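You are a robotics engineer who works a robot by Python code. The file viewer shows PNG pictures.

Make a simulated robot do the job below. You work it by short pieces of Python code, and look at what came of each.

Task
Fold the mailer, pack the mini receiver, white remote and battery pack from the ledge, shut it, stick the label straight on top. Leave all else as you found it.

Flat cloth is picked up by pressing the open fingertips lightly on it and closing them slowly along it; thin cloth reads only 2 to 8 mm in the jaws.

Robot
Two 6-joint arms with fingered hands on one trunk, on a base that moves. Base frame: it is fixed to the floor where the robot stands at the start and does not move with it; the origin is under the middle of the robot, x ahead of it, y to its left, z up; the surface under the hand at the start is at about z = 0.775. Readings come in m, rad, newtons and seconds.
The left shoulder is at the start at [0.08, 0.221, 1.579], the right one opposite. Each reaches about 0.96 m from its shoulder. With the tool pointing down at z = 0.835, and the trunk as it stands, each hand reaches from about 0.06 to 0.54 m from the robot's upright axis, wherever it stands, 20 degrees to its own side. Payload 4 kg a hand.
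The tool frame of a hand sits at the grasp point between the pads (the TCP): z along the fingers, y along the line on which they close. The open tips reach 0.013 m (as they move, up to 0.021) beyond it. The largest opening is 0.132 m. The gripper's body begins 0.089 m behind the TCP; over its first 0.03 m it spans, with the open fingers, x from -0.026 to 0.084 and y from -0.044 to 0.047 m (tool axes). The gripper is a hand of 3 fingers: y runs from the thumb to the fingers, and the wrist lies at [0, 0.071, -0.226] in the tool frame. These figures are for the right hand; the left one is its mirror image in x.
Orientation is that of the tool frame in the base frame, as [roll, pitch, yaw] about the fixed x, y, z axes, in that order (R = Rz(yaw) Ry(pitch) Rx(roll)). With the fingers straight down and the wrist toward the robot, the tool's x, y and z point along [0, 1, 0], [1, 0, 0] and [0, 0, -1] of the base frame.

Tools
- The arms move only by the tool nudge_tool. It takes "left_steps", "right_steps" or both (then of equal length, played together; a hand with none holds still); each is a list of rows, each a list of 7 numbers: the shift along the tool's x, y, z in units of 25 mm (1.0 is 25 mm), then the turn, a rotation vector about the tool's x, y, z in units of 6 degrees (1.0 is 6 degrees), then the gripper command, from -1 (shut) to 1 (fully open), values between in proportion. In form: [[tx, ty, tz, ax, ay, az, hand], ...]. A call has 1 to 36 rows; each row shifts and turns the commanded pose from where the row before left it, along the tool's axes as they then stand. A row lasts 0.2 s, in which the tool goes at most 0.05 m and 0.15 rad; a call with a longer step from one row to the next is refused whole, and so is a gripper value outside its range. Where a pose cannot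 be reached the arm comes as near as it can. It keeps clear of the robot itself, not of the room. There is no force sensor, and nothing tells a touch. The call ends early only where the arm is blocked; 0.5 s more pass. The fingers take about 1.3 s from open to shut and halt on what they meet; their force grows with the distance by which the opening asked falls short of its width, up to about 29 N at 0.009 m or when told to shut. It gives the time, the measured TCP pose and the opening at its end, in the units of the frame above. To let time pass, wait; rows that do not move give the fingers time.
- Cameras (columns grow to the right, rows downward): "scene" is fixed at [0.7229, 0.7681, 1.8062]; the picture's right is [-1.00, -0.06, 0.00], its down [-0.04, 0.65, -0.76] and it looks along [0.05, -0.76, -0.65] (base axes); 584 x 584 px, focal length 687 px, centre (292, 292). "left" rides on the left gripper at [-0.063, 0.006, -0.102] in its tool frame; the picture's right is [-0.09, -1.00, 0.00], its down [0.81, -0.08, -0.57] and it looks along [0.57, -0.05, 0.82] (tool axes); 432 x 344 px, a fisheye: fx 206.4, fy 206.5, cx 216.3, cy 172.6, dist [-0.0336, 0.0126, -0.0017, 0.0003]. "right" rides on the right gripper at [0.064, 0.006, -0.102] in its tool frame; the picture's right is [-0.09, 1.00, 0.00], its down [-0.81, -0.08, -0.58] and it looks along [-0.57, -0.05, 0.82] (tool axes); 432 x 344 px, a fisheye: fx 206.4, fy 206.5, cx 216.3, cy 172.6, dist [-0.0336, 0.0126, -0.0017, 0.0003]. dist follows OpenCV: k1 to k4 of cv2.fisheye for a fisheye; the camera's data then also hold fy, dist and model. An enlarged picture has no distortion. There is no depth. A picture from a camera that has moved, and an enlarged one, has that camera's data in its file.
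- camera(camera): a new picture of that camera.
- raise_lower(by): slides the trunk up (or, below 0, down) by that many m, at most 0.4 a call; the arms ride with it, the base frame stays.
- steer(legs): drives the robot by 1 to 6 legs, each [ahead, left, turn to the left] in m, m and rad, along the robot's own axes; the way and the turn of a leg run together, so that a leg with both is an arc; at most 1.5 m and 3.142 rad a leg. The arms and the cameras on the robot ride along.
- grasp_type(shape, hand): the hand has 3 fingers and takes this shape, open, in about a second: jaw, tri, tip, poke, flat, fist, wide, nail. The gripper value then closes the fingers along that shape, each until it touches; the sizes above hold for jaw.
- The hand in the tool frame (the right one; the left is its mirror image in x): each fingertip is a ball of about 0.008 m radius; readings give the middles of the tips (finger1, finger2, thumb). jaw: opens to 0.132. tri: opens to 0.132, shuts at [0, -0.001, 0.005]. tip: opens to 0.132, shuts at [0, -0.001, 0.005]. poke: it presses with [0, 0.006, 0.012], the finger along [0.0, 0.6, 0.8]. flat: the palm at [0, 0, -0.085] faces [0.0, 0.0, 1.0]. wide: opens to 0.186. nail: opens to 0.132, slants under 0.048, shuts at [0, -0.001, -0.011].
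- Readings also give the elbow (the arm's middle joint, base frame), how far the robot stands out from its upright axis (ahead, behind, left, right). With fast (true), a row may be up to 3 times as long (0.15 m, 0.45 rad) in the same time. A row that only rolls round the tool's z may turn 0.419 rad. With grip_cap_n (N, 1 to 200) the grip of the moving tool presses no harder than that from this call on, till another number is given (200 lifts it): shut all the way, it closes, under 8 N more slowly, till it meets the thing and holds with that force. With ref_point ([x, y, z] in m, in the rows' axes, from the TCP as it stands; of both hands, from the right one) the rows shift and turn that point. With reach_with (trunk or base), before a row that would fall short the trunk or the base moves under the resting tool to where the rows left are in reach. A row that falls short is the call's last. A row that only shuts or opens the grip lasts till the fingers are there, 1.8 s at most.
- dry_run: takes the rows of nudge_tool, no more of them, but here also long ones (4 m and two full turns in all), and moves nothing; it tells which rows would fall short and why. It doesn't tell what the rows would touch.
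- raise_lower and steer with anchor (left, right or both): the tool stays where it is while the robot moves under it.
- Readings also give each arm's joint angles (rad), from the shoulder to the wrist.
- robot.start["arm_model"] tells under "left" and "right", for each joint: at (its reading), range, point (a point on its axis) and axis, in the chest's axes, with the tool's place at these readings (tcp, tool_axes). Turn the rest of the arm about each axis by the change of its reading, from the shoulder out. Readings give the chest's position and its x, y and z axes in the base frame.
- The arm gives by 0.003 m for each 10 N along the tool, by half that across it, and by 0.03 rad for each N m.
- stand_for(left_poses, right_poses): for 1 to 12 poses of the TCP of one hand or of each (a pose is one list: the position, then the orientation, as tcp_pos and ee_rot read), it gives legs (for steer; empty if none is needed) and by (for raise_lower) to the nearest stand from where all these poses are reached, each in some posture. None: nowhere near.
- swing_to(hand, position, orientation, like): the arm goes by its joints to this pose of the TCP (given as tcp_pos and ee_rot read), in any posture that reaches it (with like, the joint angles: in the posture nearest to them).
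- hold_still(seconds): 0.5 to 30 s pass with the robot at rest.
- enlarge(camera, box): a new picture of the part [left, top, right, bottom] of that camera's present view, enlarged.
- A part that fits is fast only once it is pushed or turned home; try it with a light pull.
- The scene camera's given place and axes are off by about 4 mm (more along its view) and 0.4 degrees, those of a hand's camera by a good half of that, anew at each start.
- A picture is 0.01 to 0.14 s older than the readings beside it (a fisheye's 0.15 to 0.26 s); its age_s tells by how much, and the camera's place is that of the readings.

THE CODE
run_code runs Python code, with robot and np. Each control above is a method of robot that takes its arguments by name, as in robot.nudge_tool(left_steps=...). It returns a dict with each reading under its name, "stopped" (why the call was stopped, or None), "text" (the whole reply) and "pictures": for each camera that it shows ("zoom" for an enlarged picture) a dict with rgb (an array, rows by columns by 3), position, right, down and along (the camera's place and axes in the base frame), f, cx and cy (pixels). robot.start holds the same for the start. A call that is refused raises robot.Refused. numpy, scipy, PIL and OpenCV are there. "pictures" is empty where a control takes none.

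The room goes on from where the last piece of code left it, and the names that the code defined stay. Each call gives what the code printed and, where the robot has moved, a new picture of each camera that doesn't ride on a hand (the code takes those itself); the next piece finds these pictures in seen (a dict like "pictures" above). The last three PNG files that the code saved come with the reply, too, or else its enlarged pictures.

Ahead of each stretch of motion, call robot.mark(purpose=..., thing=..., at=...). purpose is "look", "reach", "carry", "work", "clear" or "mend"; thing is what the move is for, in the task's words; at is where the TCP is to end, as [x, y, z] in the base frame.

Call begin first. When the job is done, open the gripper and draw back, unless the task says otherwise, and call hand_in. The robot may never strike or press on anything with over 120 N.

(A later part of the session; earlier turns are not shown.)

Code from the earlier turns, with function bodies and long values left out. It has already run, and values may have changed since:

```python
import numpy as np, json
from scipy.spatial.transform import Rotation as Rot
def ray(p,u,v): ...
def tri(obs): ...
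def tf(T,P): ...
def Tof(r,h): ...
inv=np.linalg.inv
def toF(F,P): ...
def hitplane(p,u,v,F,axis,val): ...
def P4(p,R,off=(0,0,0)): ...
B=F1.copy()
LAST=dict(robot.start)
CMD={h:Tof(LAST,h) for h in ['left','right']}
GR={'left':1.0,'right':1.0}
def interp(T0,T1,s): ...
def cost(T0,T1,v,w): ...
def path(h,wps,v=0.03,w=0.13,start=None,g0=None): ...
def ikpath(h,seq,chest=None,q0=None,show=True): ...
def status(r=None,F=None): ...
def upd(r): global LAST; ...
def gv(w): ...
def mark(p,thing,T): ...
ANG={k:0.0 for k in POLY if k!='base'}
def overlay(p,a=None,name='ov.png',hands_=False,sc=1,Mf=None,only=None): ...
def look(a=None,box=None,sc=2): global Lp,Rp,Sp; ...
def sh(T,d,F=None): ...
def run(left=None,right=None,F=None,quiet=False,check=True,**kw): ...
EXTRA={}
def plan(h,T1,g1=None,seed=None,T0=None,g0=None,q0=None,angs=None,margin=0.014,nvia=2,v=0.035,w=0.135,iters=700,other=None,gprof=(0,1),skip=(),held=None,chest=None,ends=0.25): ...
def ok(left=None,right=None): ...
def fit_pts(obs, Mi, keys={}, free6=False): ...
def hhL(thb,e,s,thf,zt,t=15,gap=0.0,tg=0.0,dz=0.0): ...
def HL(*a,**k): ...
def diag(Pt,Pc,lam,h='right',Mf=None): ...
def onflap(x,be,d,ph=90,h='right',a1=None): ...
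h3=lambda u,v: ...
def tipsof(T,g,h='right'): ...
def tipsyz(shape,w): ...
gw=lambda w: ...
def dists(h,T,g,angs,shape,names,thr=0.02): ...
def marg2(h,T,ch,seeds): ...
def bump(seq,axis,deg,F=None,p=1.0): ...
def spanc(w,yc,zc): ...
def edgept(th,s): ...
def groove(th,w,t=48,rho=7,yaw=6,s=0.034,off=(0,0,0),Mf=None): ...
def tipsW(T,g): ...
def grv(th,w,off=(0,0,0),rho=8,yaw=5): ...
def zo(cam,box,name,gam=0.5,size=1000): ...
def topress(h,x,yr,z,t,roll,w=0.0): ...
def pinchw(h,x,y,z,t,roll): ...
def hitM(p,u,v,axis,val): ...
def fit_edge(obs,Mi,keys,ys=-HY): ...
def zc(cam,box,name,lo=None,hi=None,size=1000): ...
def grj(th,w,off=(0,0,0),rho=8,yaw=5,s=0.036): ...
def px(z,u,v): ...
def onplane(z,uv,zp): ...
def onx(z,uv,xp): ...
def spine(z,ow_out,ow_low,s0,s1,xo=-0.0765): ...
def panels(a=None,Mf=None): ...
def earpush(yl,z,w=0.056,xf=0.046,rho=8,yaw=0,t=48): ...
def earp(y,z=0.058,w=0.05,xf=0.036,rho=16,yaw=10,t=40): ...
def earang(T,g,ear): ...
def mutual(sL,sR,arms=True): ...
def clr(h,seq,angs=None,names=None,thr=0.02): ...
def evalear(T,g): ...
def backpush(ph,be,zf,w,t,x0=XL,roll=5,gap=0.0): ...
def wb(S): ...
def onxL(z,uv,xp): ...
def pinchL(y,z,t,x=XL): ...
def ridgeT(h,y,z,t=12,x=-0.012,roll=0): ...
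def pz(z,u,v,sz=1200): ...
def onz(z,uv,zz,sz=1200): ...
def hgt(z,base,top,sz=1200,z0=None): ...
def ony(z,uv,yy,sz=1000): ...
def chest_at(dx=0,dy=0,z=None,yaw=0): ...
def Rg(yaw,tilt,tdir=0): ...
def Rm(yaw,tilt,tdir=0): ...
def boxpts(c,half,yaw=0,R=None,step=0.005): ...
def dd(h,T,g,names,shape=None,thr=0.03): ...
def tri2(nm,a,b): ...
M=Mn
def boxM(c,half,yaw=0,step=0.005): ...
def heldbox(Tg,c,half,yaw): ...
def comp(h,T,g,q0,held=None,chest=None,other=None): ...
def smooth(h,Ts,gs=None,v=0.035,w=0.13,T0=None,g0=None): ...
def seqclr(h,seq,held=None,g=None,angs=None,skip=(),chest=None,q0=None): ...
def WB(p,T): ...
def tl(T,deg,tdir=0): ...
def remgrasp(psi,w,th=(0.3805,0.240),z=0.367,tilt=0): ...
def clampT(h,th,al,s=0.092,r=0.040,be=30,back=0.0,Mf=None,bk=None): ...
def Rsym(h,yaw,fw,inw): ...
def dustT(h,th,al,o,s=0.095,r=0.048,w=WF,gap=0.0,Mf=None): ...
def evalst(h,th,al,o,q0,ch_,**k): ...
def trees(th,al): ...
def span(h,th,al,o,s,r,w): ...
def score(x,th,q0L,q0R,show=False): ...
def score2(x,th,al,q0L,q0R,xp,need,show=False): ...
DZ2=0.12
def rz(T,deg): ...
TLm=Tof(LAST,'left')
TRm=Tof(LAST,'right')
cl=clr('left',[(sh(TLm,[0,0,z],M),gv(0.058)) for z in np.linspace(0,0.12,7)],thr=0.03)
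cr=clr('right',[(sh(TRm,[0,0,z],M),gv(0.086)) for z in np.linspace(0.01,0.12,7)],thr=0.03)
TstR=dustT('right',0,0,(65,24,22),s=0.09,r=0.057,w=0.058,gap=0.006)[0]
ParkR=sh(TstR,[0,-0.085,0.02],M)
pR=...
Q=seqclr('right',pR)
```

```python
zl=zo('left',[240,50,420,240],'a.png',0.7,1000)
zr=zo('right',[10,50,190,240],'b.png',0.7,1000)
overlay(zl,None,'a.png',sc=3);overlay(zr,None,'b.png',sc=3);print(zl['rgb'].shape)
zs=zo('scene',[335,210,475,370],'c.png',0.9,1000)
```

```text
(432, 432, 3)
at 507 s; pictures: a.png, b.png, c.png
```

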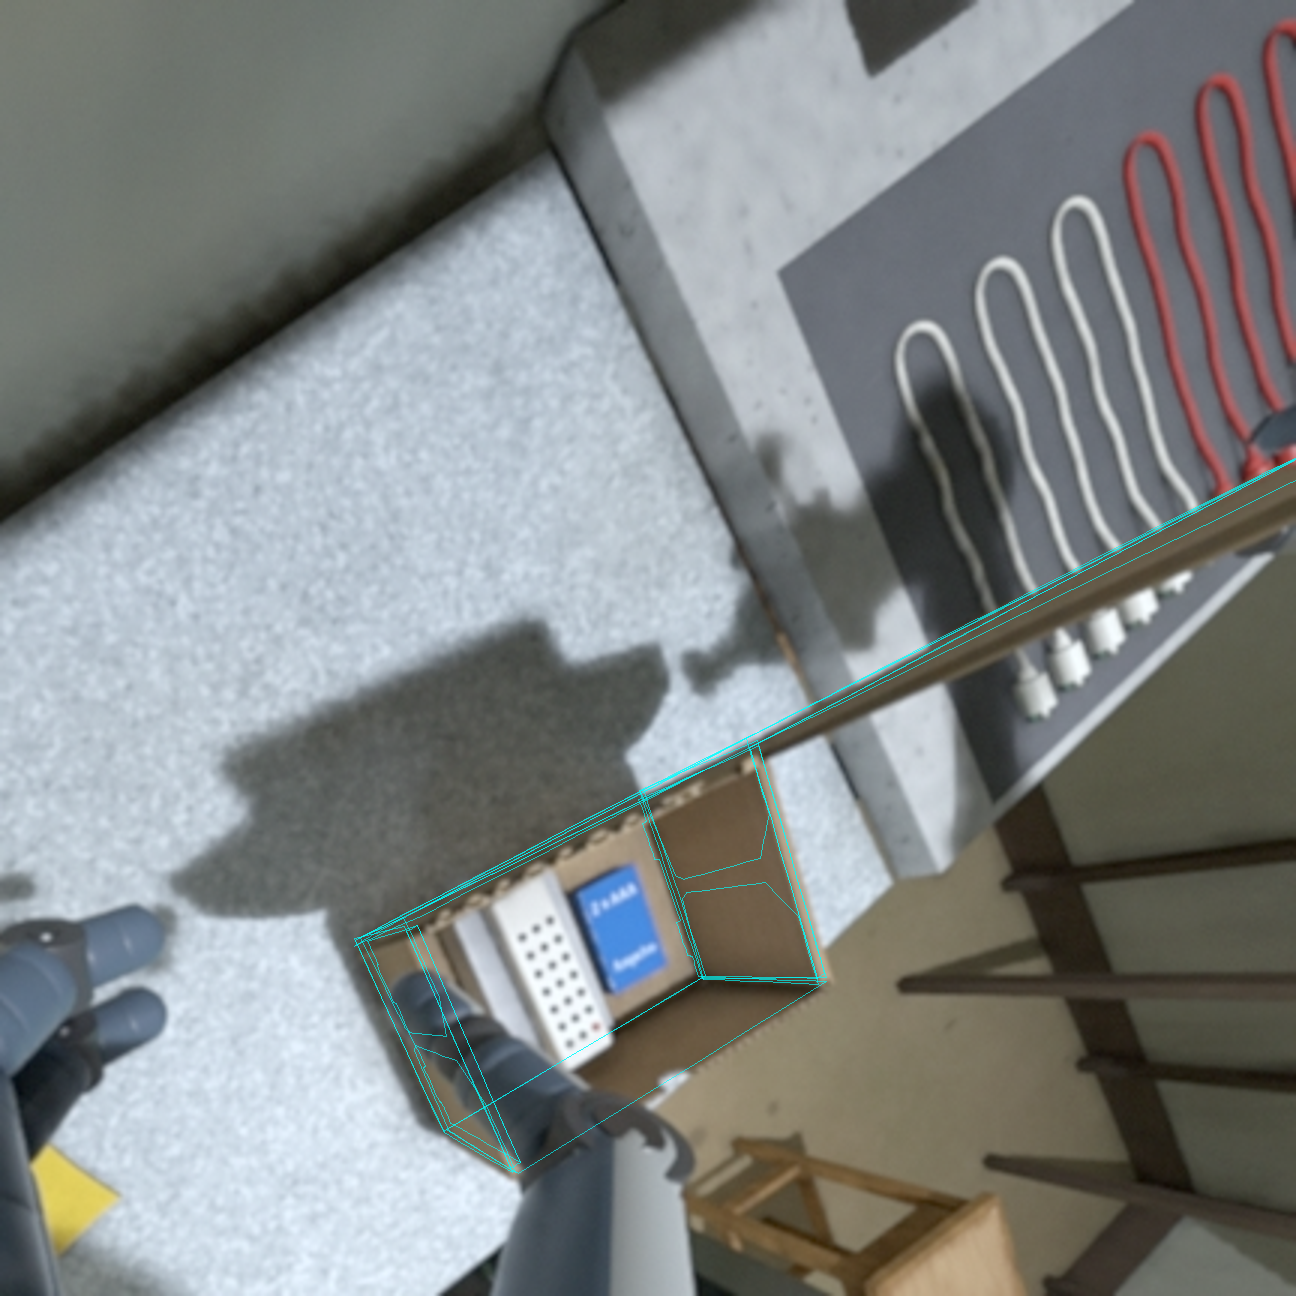

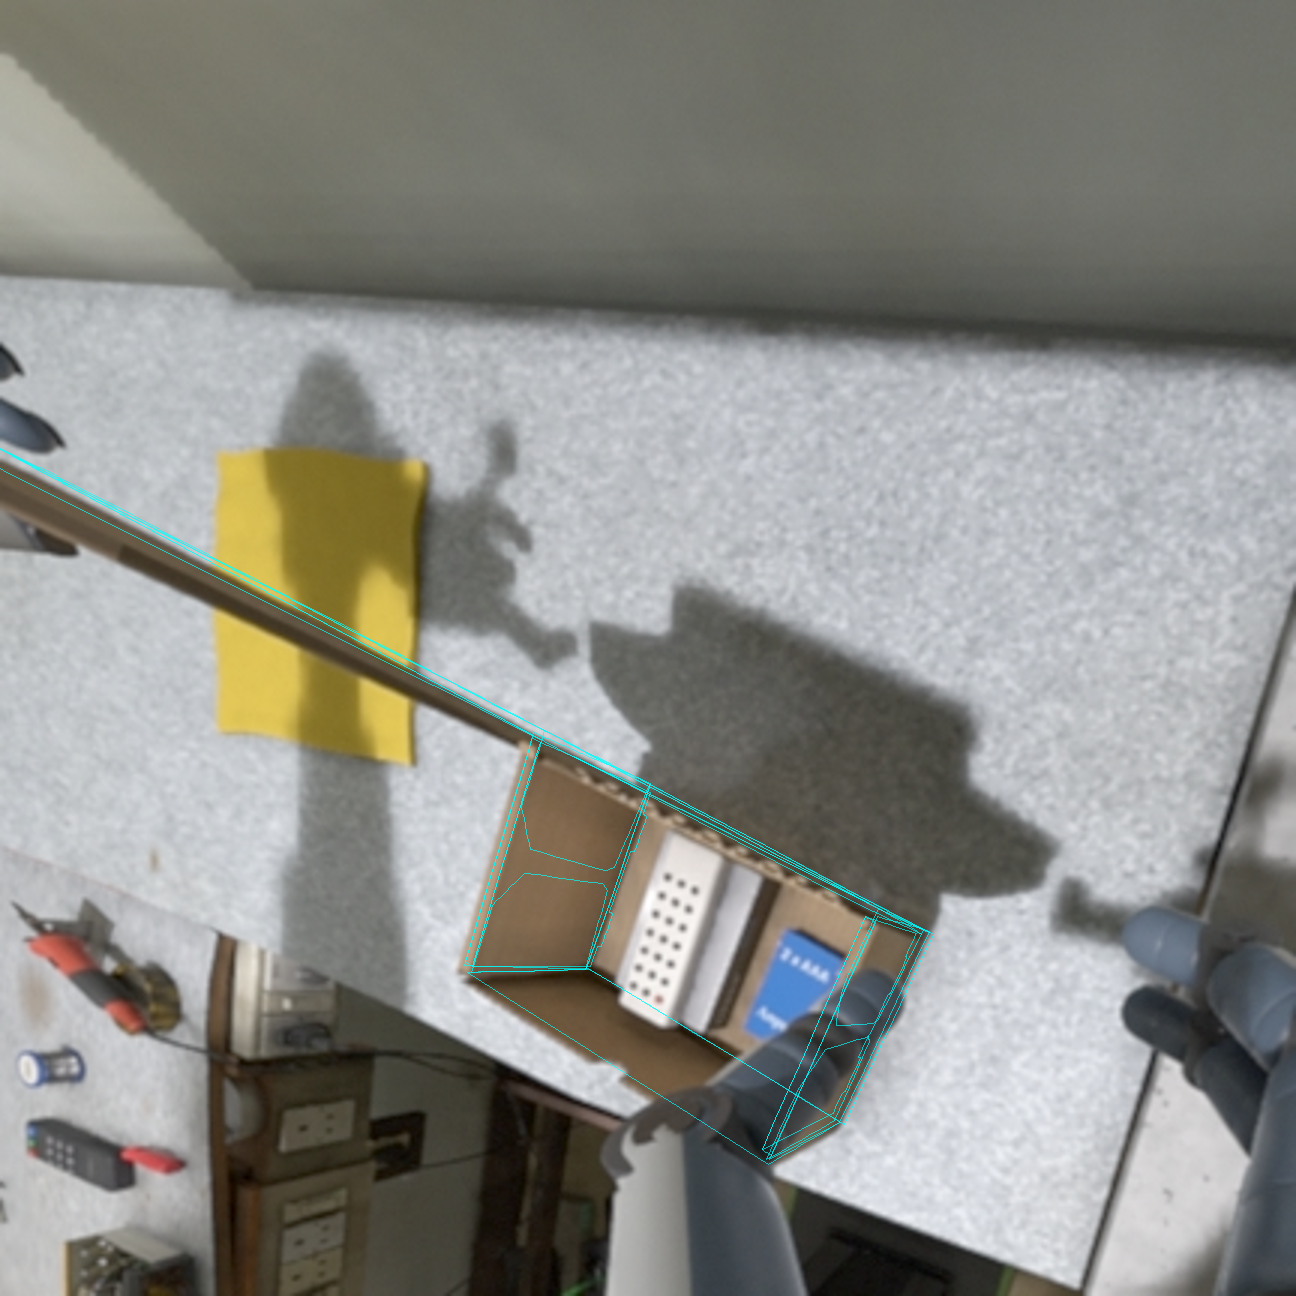

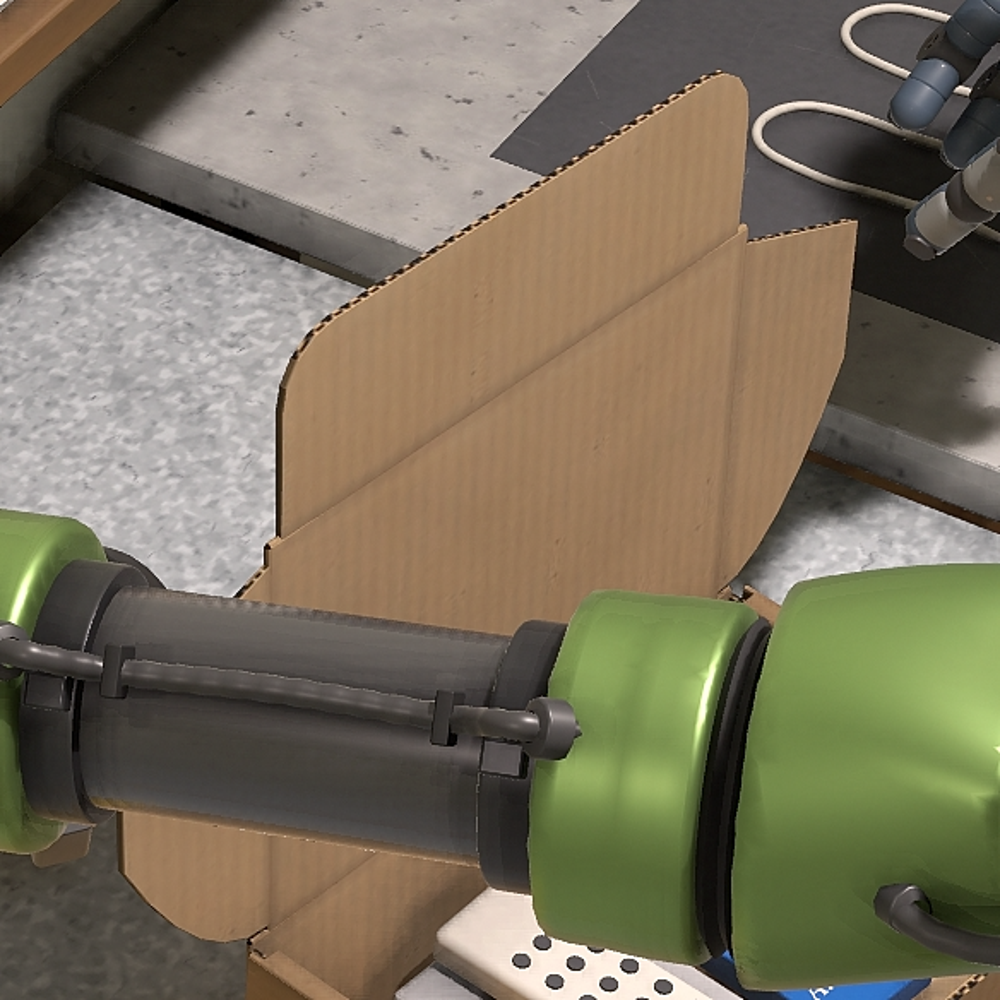

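```python
PT=panels()
for nm,z,uv,yy,q,pn in (('L up',zl,(752,767),0.1765,(0.27,0.1765),'dustL'),('L low',zl,(432,928),0.1765,(0.213,0.1765),'dustL'),('R up',zr,(524,749),-0.173,(0.27,-0.1765),'dustR'),('R low',zr,(850,905),-0.173,(0.213,-0.1765),'dustR')):
    print(nm,hitplane(z,uv[0]/3,uv[1]/3,M,1,yy).round(4),'model',toF(M,tf(PT[pn],[q[0],q[1],0])).round(4))
X,res=tri([(zs,*pz(zs,855,220,1000)),(zr,524/3,749/3)]);print('R up tri',toF(M,X).round(4),res*1000)
for nm,z,uvs in (('L',zl,((900,690),(1296,492))),('R',zr,((300,643),(0,487)))):
    for uv in uvs:
        o=toF(M,z['position']);d=M[:3,:3].T@ray(z,uv[0]/3,uv[1]/3);print(nm,o.round(4),hitplane(z,uv[0]/3,uv[1]/3,M,1,0.1125*(1 if nm=='L' else -1)).round(4))
print([toF(M,tf(PT['lid'],[0.1495+s,0.1125,0])).round(4).tolist() for s in (0,0.09,0.149)])
for nm,z,uv in (('L fr',zl,(828,983)),('L fl',zl,(520,1178)),('R fl',zr,(462,972)),('R fr',zr,(770,1165))): print(nm,hitplane(z,uv[0]/3,uv[1]/3,M,2,0.077).round(4))
```

```text
L up [0.0967 0.1765 0.2671] model [0.091  0.1765 0.193 ]
L low [0.087  0.1765 0.1933] model [0.0866 0.1765 0.1361]
R up [ 0.0965 -0.173   0.2655] model [ 0.091 -0.173  0.193]
R low [ 0.0897 -0.173   0.19  ] model [ 0.0866 -0.173   0.1361]
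R up tri [ 0.0803 -0.1301  0.2321] [12.5805 12.5805]
L [0.1037 0.2404 0.3099] [0.093  0.1125 0.2461]
L [0.1037 0.2404 0.3099] [0.0966 0.1125 0.2752]
R [ 0.1037 -0.245   0.3113] [ 0.0928 -0.1125  0.2558]
R [ 0.1037 -0.245   0.3113] [ 0.0959 -0.1125  0.2761]
[[0.0816, 0.1125, 0.0728], [0.0887, 0.1125, 0.1625], [0.0933, 0.1125, 0.2214]]
L fr [-0.0787 -0.1159  0.077 ]
L fl [-0.0803  0.1237  0.077 ]
R fl [-0.0793  0.1193  0.077 ]
R fr [-0.0776 -0.1244  0.077 ]
at 507 s; pictures: none, as the robot has not moved
```

```python
M0=M.copy();M=M0@P4([-0.0015,0.0005,0.003],np.eye(3));PTC={}
for k in ('recM','remM','pakM'): pass
STG=[(0,0,(73,23,22),0.090,0.056,0.052),(15,0,(83,18,21),0.091,0.055,0.051),(30,1,(93,18,21),0.092,0.054,0.047),(48,2,(93,20,21),0.093,0.053,0.046),(72,3,(90,20,21),0.094,0.052,0.046),(88,4,(88,21,21),0.095,0.051,0.046),(97,5,(87,21,21),0.095,0.05,0.046),
     (97,20,(87,21,22),0.095,0.05,0.046),(97,35,(87,24,24),0.095,0.05,0.045),(97,48,(87,31,27),0.095,0.05,0.043)]
BI={'left':np.array([-0.0004,0.003,-0.0027]),'right':np.array([-0.0014,0.0016,-0.0022])}
def stg(h,i,gap=0):
    th,al,o,s,r_,w=STG[i];return dustT(h,th,al,o,s=s,r=r_,w=w,gap=gap)[0],gv(w)
for i,(th,al,*_) in enumerate(STG):
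    T,g=stg('left',i);a_={'lid':al,'dustL':th,'dustR':th}
    print(th,al,list(dists('left',T,g,a_,None,['lid','tuck','dustL','spL','outL','front','back'],0.009).items())[:6])
Tst={h:dustT(h,0,0,(64,24,22),s=0.09,r=0.057,w=0.058,gap=0.0055)[0] for h in ('left','right')}
ap=path('left',[(Tst['left'],gv(0.058),0.015)]);print(clr('left',ap))
for h in ('left','right'):
    sq=[(Tst[h],gv(0.058))]+[stg(h,i) for i in range(len(STG))];ikpath(h,sq)
print(mutual([stg('left',i) for i in range(len(STG))],[stg('right',i) for i in range(len(STG))]))
```

```text
0 0 [('ftipA-dustL', 1), ('ttip-lid', 3), ('ttip-dustL', 4), ('nail-lid', 4), ('f2A-dustL', 5)]
15 0 [('ftipA-dustL', 1), ('ttip-lid', 5), ('nail-lid', 5), ('ttip-dustL', 6), ('f2A-dustL', 7), ('nailA-dustL', 8)]
30 1 [('ftipA-dustL', 1), ('nailA-dustL', 7), ('ttip-dustL', 7), ('nail-lid', 7), ('ttip-lid', 8), ('f2A-dustL', 9)]
48 2 [('ftipA-dustL', 1), ('nailA-dustL', 6)]
72 3 [('ftipA-dustL', 1), ('nailA-dustL', 6), ('ftipB-dustL', 8)]
88 4 [('ftipB-dustL', 1), ('ftipA-dustL', 2), ('nailA-dustL', 6), ('nailB-dustL', 6)]
97 5 [('ftipB-dustL', 1), ('ftipA-dustL', 5), ('nailB-dustL', 5), ('nailA-dustL', 9)]
97 20 [('ftipB-dustL', 1), ('ftipA-dustL', 5), ('nailB-dustL', 5)]
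97 35 [('ftipB-dustL', 1), ('ftipA-dustL', 5), ('nailB-dustL', 5)]
97 48 [('ftipB-dustL', 1), ('nailB-dustL', 4), ('ftipA-dustL', 5), ('nailA-dustL', 8), ('palm-tuck', 8)]
[('ttip-dustL', 10), ('ttip-dustL', 10), ('ttip-dustL', 10), ('ttip-dustL', 11), ('ftipA-dustL', 10), ('ftipA-dustL', 6)]
left 11 rows; max err 0.0000 margins [1.7  1.19 0.73 1.69 0.22 1.9 ] maxstep 0.24 q_end [ 0.16  0.04  0.    1.28  1.17 -1.65  0.66]
right 11 rows; max err 0.0000 margins [1.72 0.89 0.86 1.58 0.44 1.62] maxstep 0.28 q_end [ 0.   -0.26  0.    1.57  1.29 -1.12  0.85]
[184, 181, 181, 166, 126, 91, 80, 82, 89, 100]
at 507 s; pictures: none, as the robot has not moved
```

```python
def wbm(h,sq): return [(sh(T,BI[h],M),g) for T,g in sq]
S_={h:path(h,[(sh(Tst[h],BI[h],M),gv(0.058),0.016)]) for h in ('left','right')}
if ok(**S_):
    mark('reach','side flaps of the mailer lid',Tst['left'])
    r=run(**S_,F=M,grip_cap_n=25)
    look(None,[305,200,525,450])
```

```text
['every row is in reach']
left tcp [0.0904 0.1416 0.1695] meas-cmd(mm) [ 1.4 -1.9  2.2] ang 0.33 w 0.0576 tips [[0.121, 0.1655, 0.1671], [0.1029, 0.1755, 0.154], [0.0715, 0.1086, 0.1707]]
right tcp [ 0.087  -0.1374  0.1702] meas-cmd(mm) [-1.  -2.   2.4] ang 0.38 w 0.0582 tips [[0.1186, -0.1615, 0.168], [0.1006, -0.1715, 0.1548], [0.0677, -0.1041, 0.1726]]
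stopped None clock 508.9
chest tilt [-0.0027  0.    ]
at 509 s; pictures: scene, s.png, l.png, r.png
```

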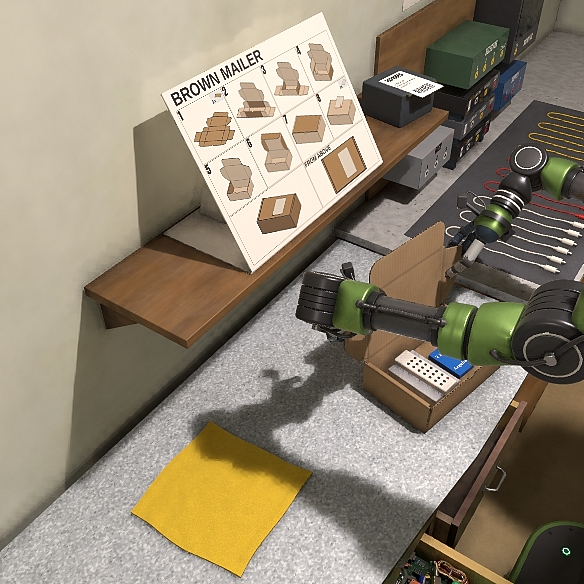

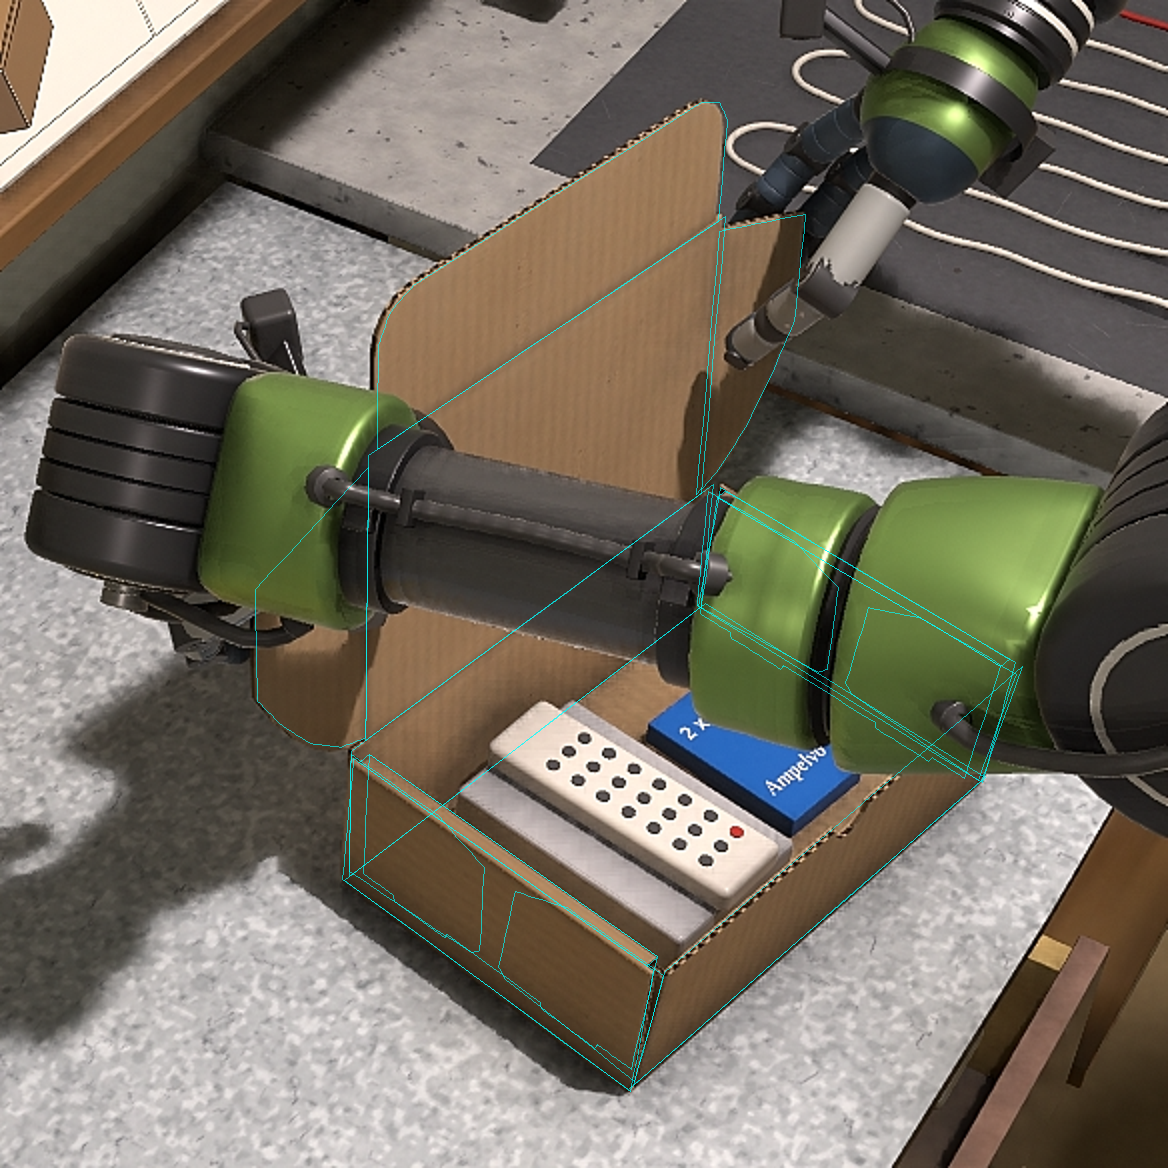

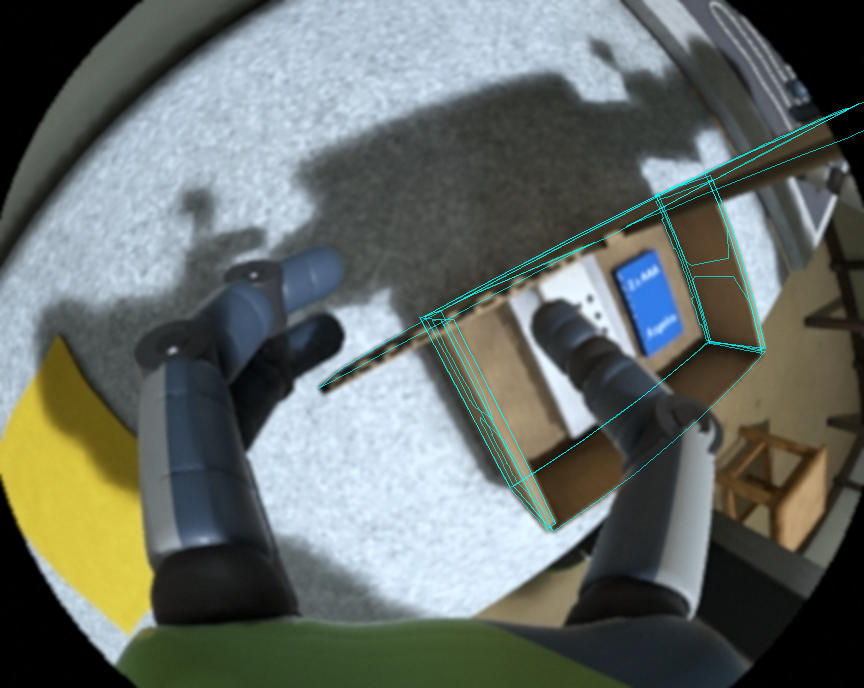

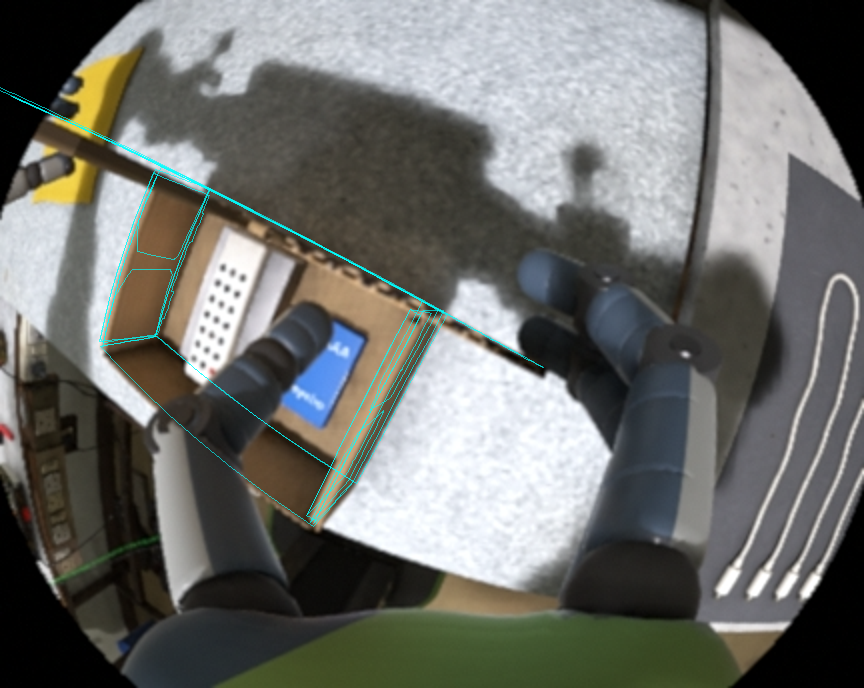

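```python
STG=[(0,0,(73,23,22),0.092,0.051,0.052),(15,0,(84,18,21),0.093,0.051,0.050),(30,1,(95,18,21),0.094,0.050,0.046),(48,2,(94,20,21),0.095,0.048,0.046),(72,3,(90,20,21),0.096,0.046,0.046),(88,4,(88,21,21),0.097,0.046,0.046),(97,5,(87,21,21),0.097,0.047,0.046),
     (97,20,(87,22,22),0.097,0.047,0.046),(97,35,(87,27,24),0.097,0.047,0.045),(97,48,(87,35,27),0.097,0.047,0.043)]
for i,(th,al,*_) in enumerate(STG):
    T,g=stg('left',i);a_={'lid':al,'dustL':th,'dustR':th};P=panels(a_)['dustL'];w=STG[i][5]
    ft=[(tf(inv(P),tf(T,[x,w/2+0.008,0.005]))-[0.1495,0.1125,0]).round(3).tolist() for x in (0.012,-0.012)]
    print(th,al,ft,list(dists('left',T,g,a_,None,['lid','tuck','dustL','spL','outL','front','back'],0.009).items())[:5])
for h in ('left','right'): ikpath(h,[stg(h,i) for i in range(len(STG))])
```

```text
0 0 [[0.086, 0.054, -0.009], [0.098, 0.048, -0.029]] [('f2A-dustL', 1), ('ftipA-dustL', 1), ('ttip-lid', 3), ('nail-lid', 4), ('ttip-dustL', 7)]
15 0 [[0.088, 0.055, -0.009], [0.098, 0.047, -0.03]] [('ftipA-dustL', 1), ('ttip-lid', 2), ('nail-lid', 2), ('f2A-dustL', 4), ('ttip-dustL', 5)]
30 1 [[0.09, 0.055, -0.009], [0.098, 0.045, -0.03]] [('ftipA-dustL', 1), ('nail-lid', 2), ('ttip-lid', 3), ('ttip-dustL', 5), ('f2A-dustL', 6)]
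48 2 [[0.091, 0.056, -0.009], [0.099, 0.04, -0.025]] [('ftipA-dustL', 1), ('nailA-dustL', 6)]
72 3 [[0.092, 0.057, -0.009], [0.1, 0.035, -0.016]] [('ftipA-dustL', 1), ('nailA-dustL', 6), ('ftipB-dustL', 8)]
88 4 [[0.093, 0.057, -0.009], [0.101, 0.035, -0.009]] [('ftipA-dustL', 1), ('ftipB-dustL', 1), ('nailA-dustL', 6), ('nailB-dustL', 6)]
97 5 [[0.093, 0.058, -0.013], [0.101, 0.036, -0.009]] [('ftipB-dustL', 1), ('ftipA-dustL', 5), ('nailB-dustL', 5), ('nailA-dustL', 9)]
97 20 [[0.096, 0.059, -0.013], [0.098, 0.035, -0.009]] [('ftipB-dustL', 1), ('nailB-dustL', 5), ('ftipA-dustL', 6)]
97 35 [[0.098, 0.059, -0.013], [0.096, 0.035, -0.009]] [('ftipB-dustL', 1), ('ftipA-dustL', 5), ('nailB-dustL', 5), ('nailA-dustL', 9)]
97 48 [[0.099, 0.059, -0.013], [0.095, 0.035, -0.009]] [('ftipB-dustL', 1), ('nailB-dustL', 4), ('ftipA-dustL', 5), ('nailA-dustL', 8)]
left 10 rows; max err 0.0000 margins [1.69 1.17 0.76 1.67 0.27 1.87] maxstep 0.26 q_end [ 0.18  0.02  0.    1.29  1.19 -1.64  0.59]
right 10 rows; max err 0.0000 margins [1.73 0.87 0.86 1.55 0.52 1.59] maxstep 0.31 q_end [-0.01 -0.28  0.    1.58  1.31 -1.09  0.76]
at 509 s; pictures: none, as the robot has not moved
```

```python
def stages(idx,v=0.006,w=0.09):
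    out={}
    Ts={h:[(sh(stg(h,i)[0],BI[h],M),stg(h,i)[1]) for i in idx] for h in ('left','right')}
    prev={h:(CMD[h],GR[h]) for h in Ts};out={h:[] for h in Ts}
    for k in range(len(idx)):
        n=max(int(np.ceil(cost(prev[h][0],Ts[h][k][0],v,w))) for h in Ts)
        for h in Ts:
            out[h]+=[(interp(prev[h][0],Ts[h][k][0],j/n),prev[h][1]+(Ts[h][k][1]-prev[h][1])*j/n) for j in range(1,n+1)];prev[h]=Ts[h][k]
    return out
S_=stages([0,1,2,3],v=0.008)
print(len(S_['left']))
if ok(**S_):
    mark('work','side flaps of the mailer lid',stg('left',6)[0])
    r=run(**S_,F=M)
    ANG.update(dustL=48,dustR=48,lid=2)
    look(None,[305,200,525,450])
```

```text
11
['every row is in reach']
left tcp [0.0574 0.1319 0.1858] meas-cmd(mm) [ 0.3 -1.5  4.4] ang 0.36 w 0.043 tips [[0.0715, 0.1565, 0.1755], [0.0504, 0.161, 0.1651], [0.0574, 0.1037, 0.1926]]
right tcp [ 0.0574 -0.1278  0.1851] meas-cmd(mm) [ 1.4 -2.5  3.2] ang 0.22 w 0.0453 tips [[0.0724, -0.1544, 0.1742], [0.0501, -0.1563, 0.1636], [0.0563, -0.0983, 0.1922]]
stopped None clock 511.8
chest tilt [-0.0023  0.    ]
at 512 s; pictures: scene, s.png, l.png, r.png
```

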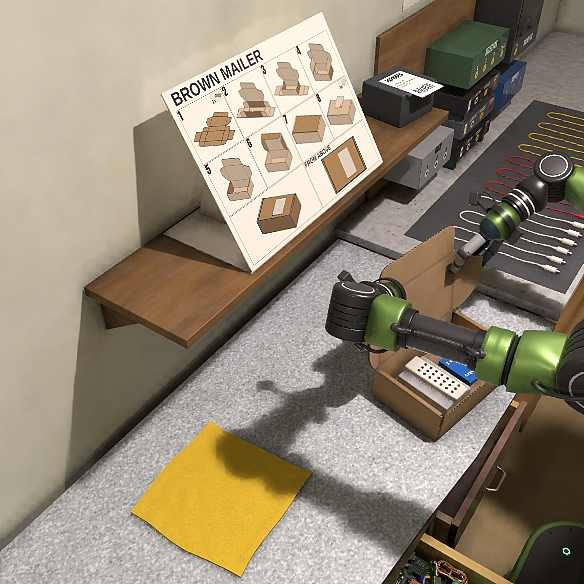

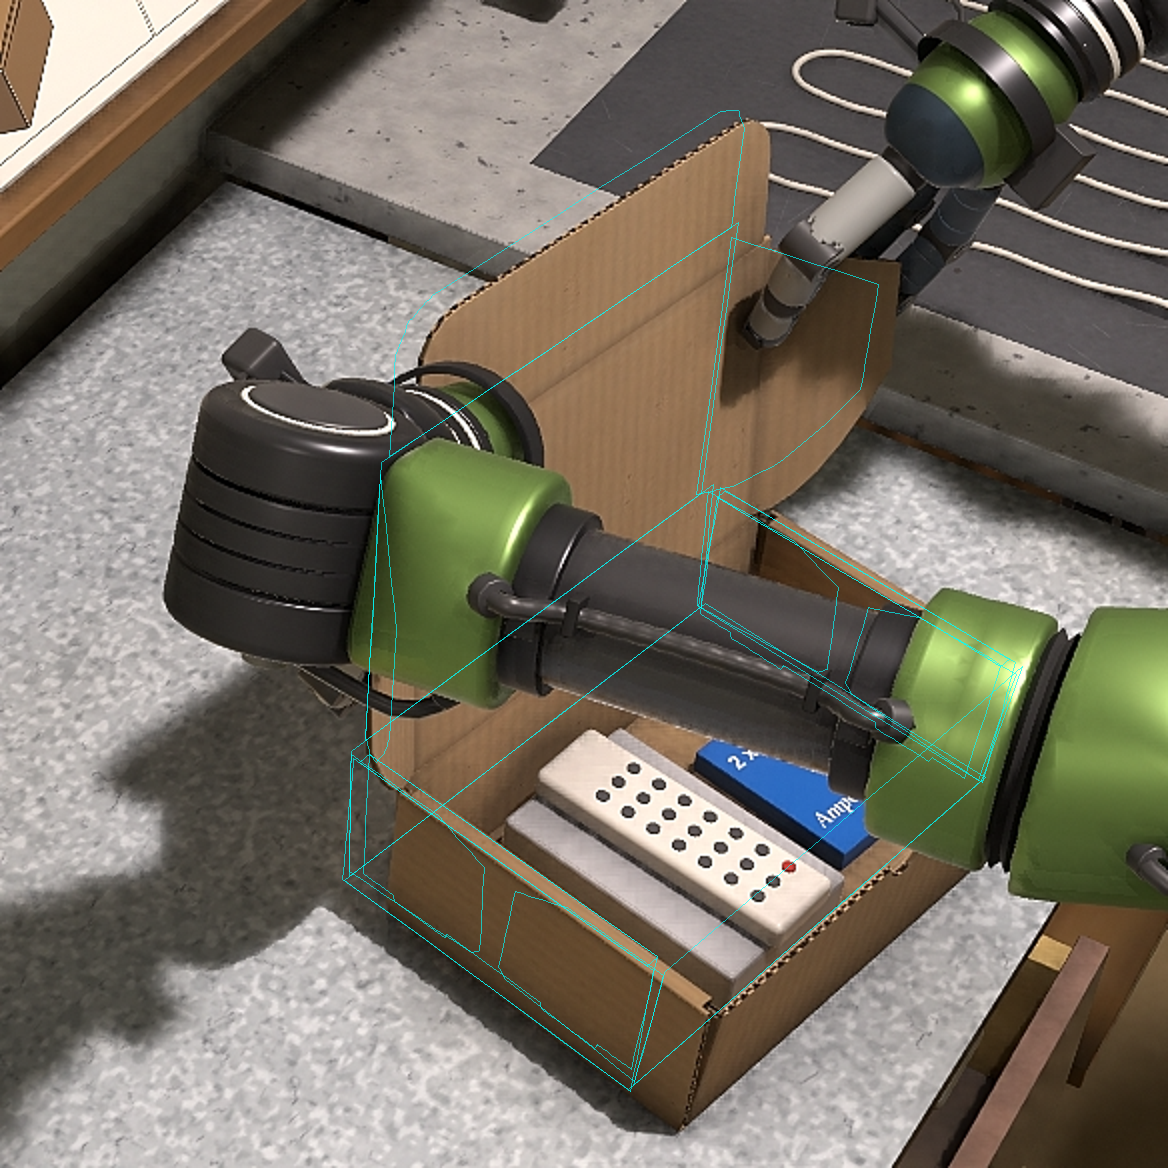

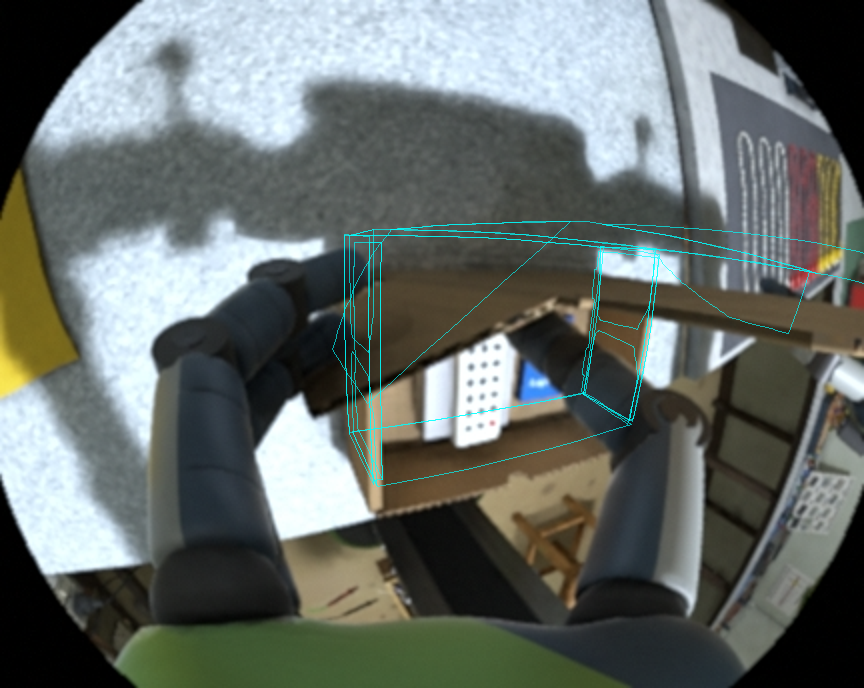

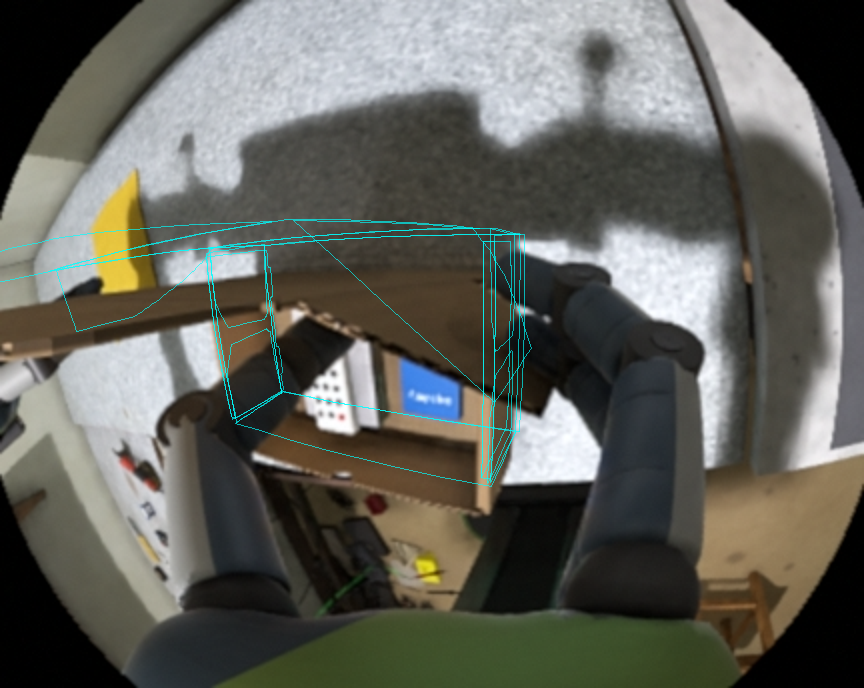

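```python
zs=zo('scene',[360,215,520,450],'a.png',0.8,1200)
zl=zo('left',[130,110,350,270],'b.png',0.55,1000)
zr=zo('right',[80,110,300,270],'c.png',0.55,1000)
```

```text
at 512 s; pictures: a.png, b.png, c.png
```

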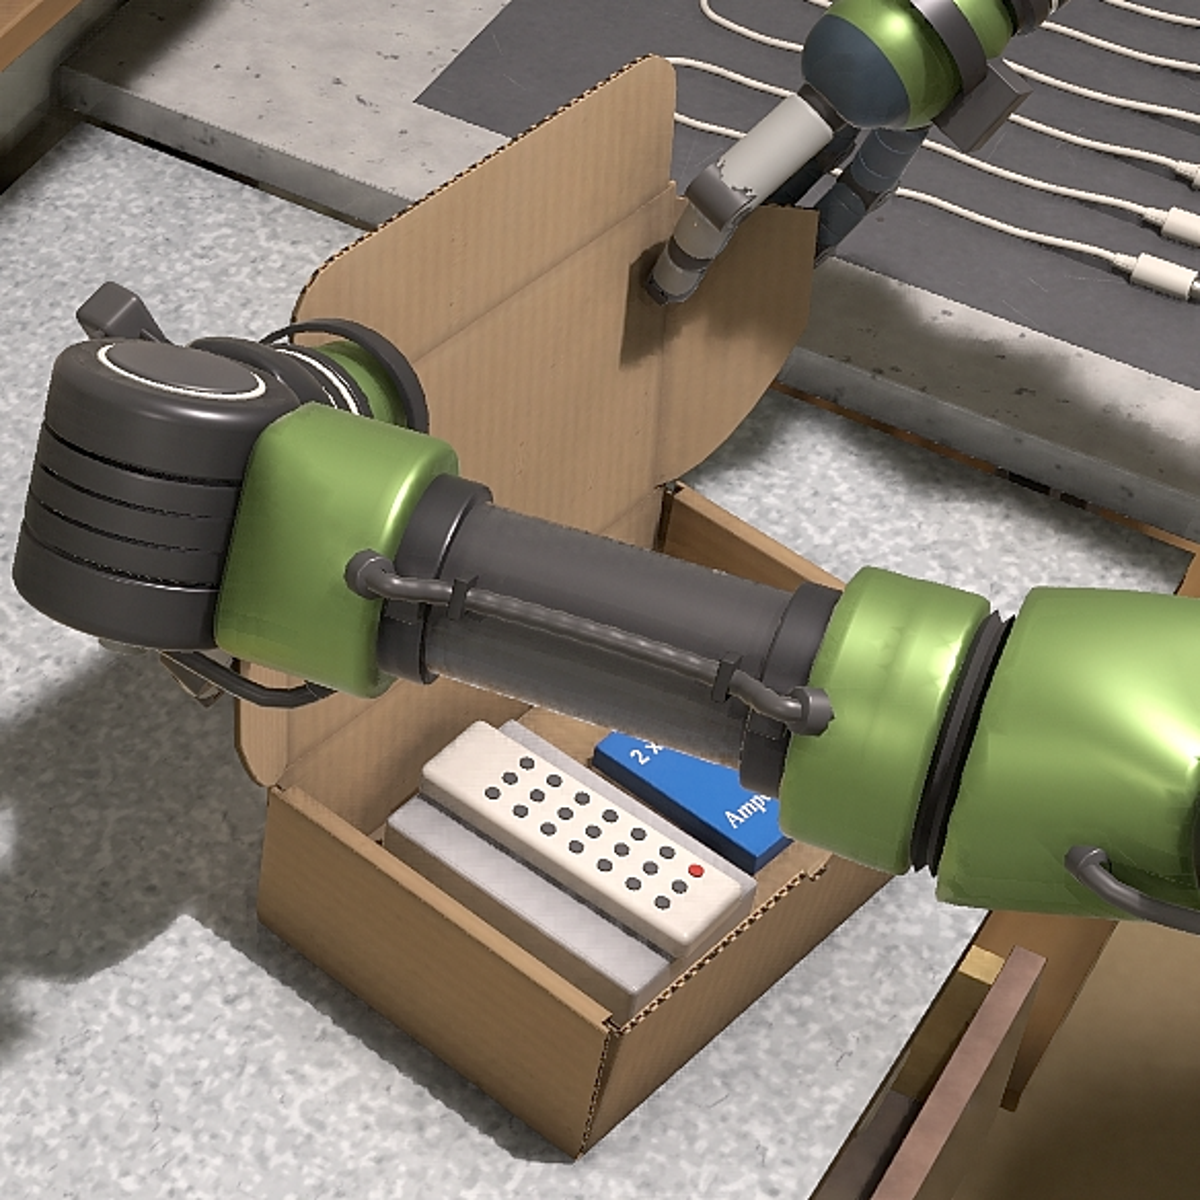

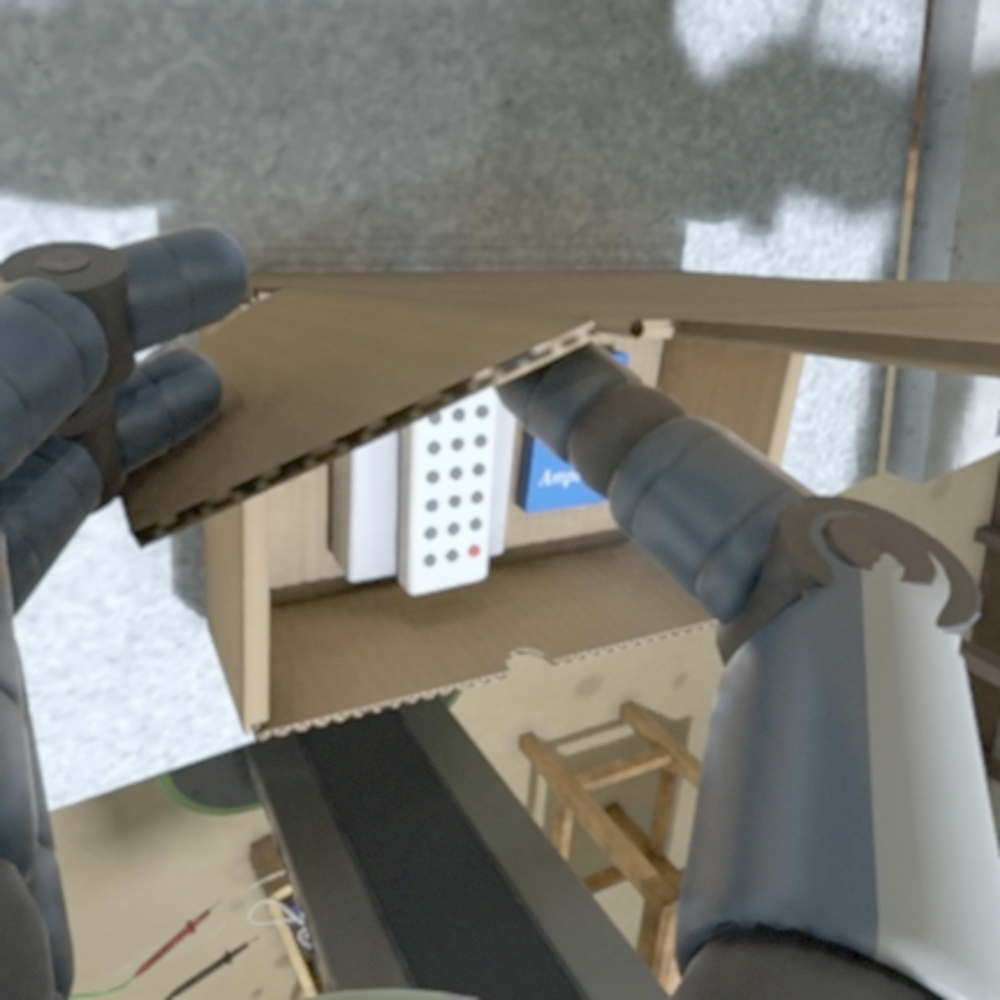

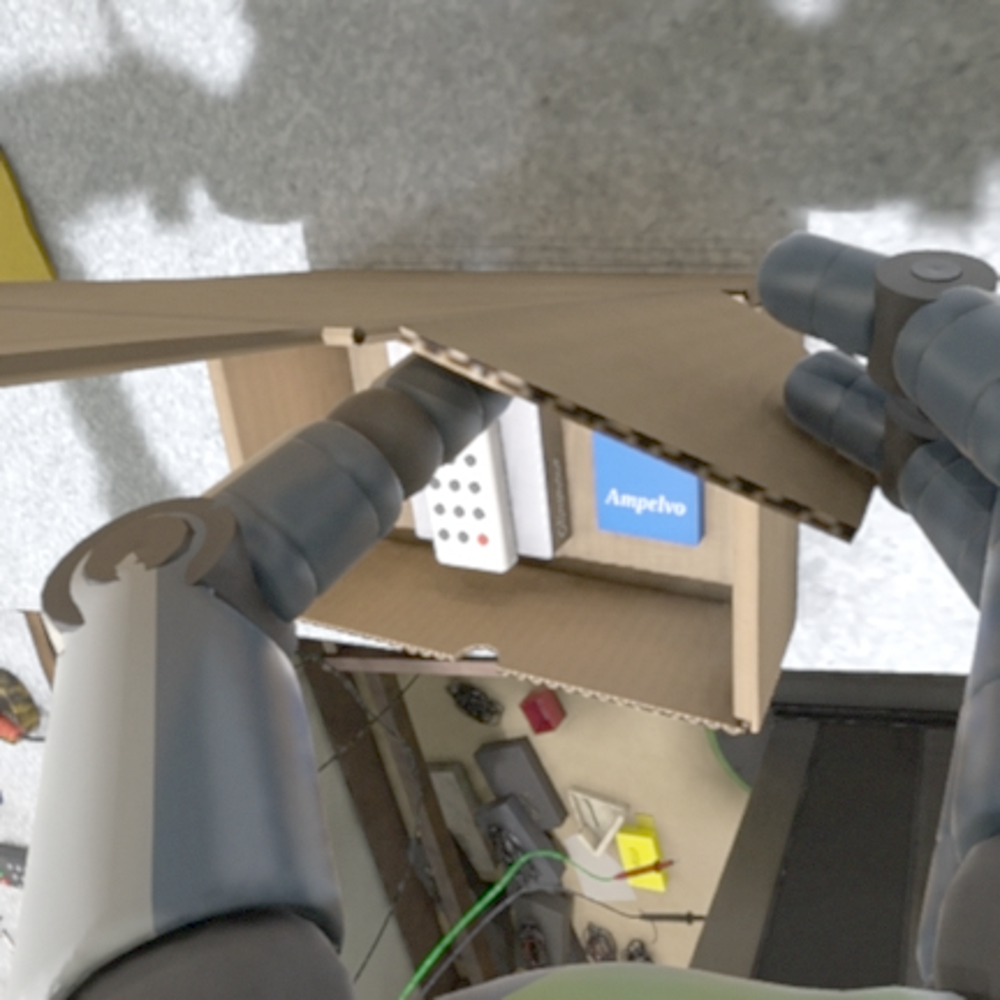

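```python
def o12(z,pn,q,uv,sz): return (z,pn,q,pz(z,*uv,sz))
obs=[o12(zs,'outL',(-0.0745,0.1245,-0.001),(578,1157),1200),o12(zs,'outL',(0.0745,0.1245,-0.001),(257,912),1200),o12(zs,'outL',(0.0745,0.198,-0.001),(268,792),1200),o12(zs,'outL',(-0.0745,0.198,-0.001),(606,1030),1200),
 o12(zs,'dustR',(0.27,-0.1765,0),(817,210),1200),o12(zs,'dustR',(0.213,-0.1765,0),(808,326),1200),o12(zs,'lid',(0.2985,-0.109,0),(673,182),1200),o12(zs,'outR',(0.0745,-0.198,0),(679,482),1200),
 o12(zl,'dustL',(0.27,0.1765,0),(138,541),1000),o12(zl,'dustL',(0.2925,0.1125,0),(594,326),1000),o12(zl,'outL',(-0.0745,0.198,-0.001),(247,728),1000),
 o12(zr,'dustR',(0.27,-0.1765,0),(853,535),1000),o12(zr,'dustR',(0.2925,-0.1125,0),(402,331),1000),o12(zr,'outR',(-0.0745,-0.198,-0.001),(757,728),1000)]
Mf,af=fit_pts(obs,M@P4([-0.025,0,0],np.eye(3)),{'lid':0,'dustL':28,'dustR':28},free6=True)
print((inv(M)@Mf)[:3,3].round(4),Rot.from_matrix((inv(M)@Mf)[:3,:3]).as_rotvec(degrees=True).round(2))
for h,nm in (('left','dustL'),('right','dustR')):
    PT=panels(af,Mf);tp=tf(Tof(LAST,h),np.array(LAST[h+'_fingertips']))
    print(h,'in flap',(tf(inv(PT[nm]),tp)).round(4).tolist(),'thumb in lid',tf(inv(PT['lid']),tp[2]).round(4))
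```

```text
res [[-2.0, -0.9], [4.1, 6.6], [5.0, 2.1], [-3.0, -1.9], [0.0, 0.3], [-2.0, 1.0], [0.8, 3.2], [1.6, 1.6], [-1.9, 0.8], [0.6, -0.5], [0.9, -1.8], [2.7, 0.6], [-11.1, -0.7], [1.3, -0.3]] (array([-0.0562, -0.1308,  0.0029]), np.float64(-12.36)) [ 0.0009 -0.016  -0.0056] {'lid': np.float64(-1.2), 'dustL': np.float64(27.8), 'dustR': np.float64(24.6)}
[-0.0262 -0.0016  0.0009] [-0.92 -0.32 -0.11]
left in flap [[0.2544, 0.1471, -0.0265], [0.2422, 0.1606, -0.0109], [0.2693, 0.1073, 0.0118]] thumb in lid [0.2693 0.1024 0.008 ]
right in flap [[0.2483, -0.1508, -0.0277], [0.2358, -0.1612, -0.0091], [0.2657, -0.1074, 0.0116]] thumb in lid [ 0.2657 -0.0996  0.0084]
at 512 s; pictures: none, as the robot has not moved
```

```python
import inspect
from PIL import Image
ims=[]
for c in ['scene','left','right']:
    p=robot.camera(camera=c)['pictures'][c]
    im=Image.fromarray(p['rgb']); im=im.resize((im.width*2,im.height*2),Image.LANCZOS); im.save(f'/tmp/now_{c}.png')
```

```text
at 512 s; pictures: now_scene.png, now_left.png, now_right.png
```

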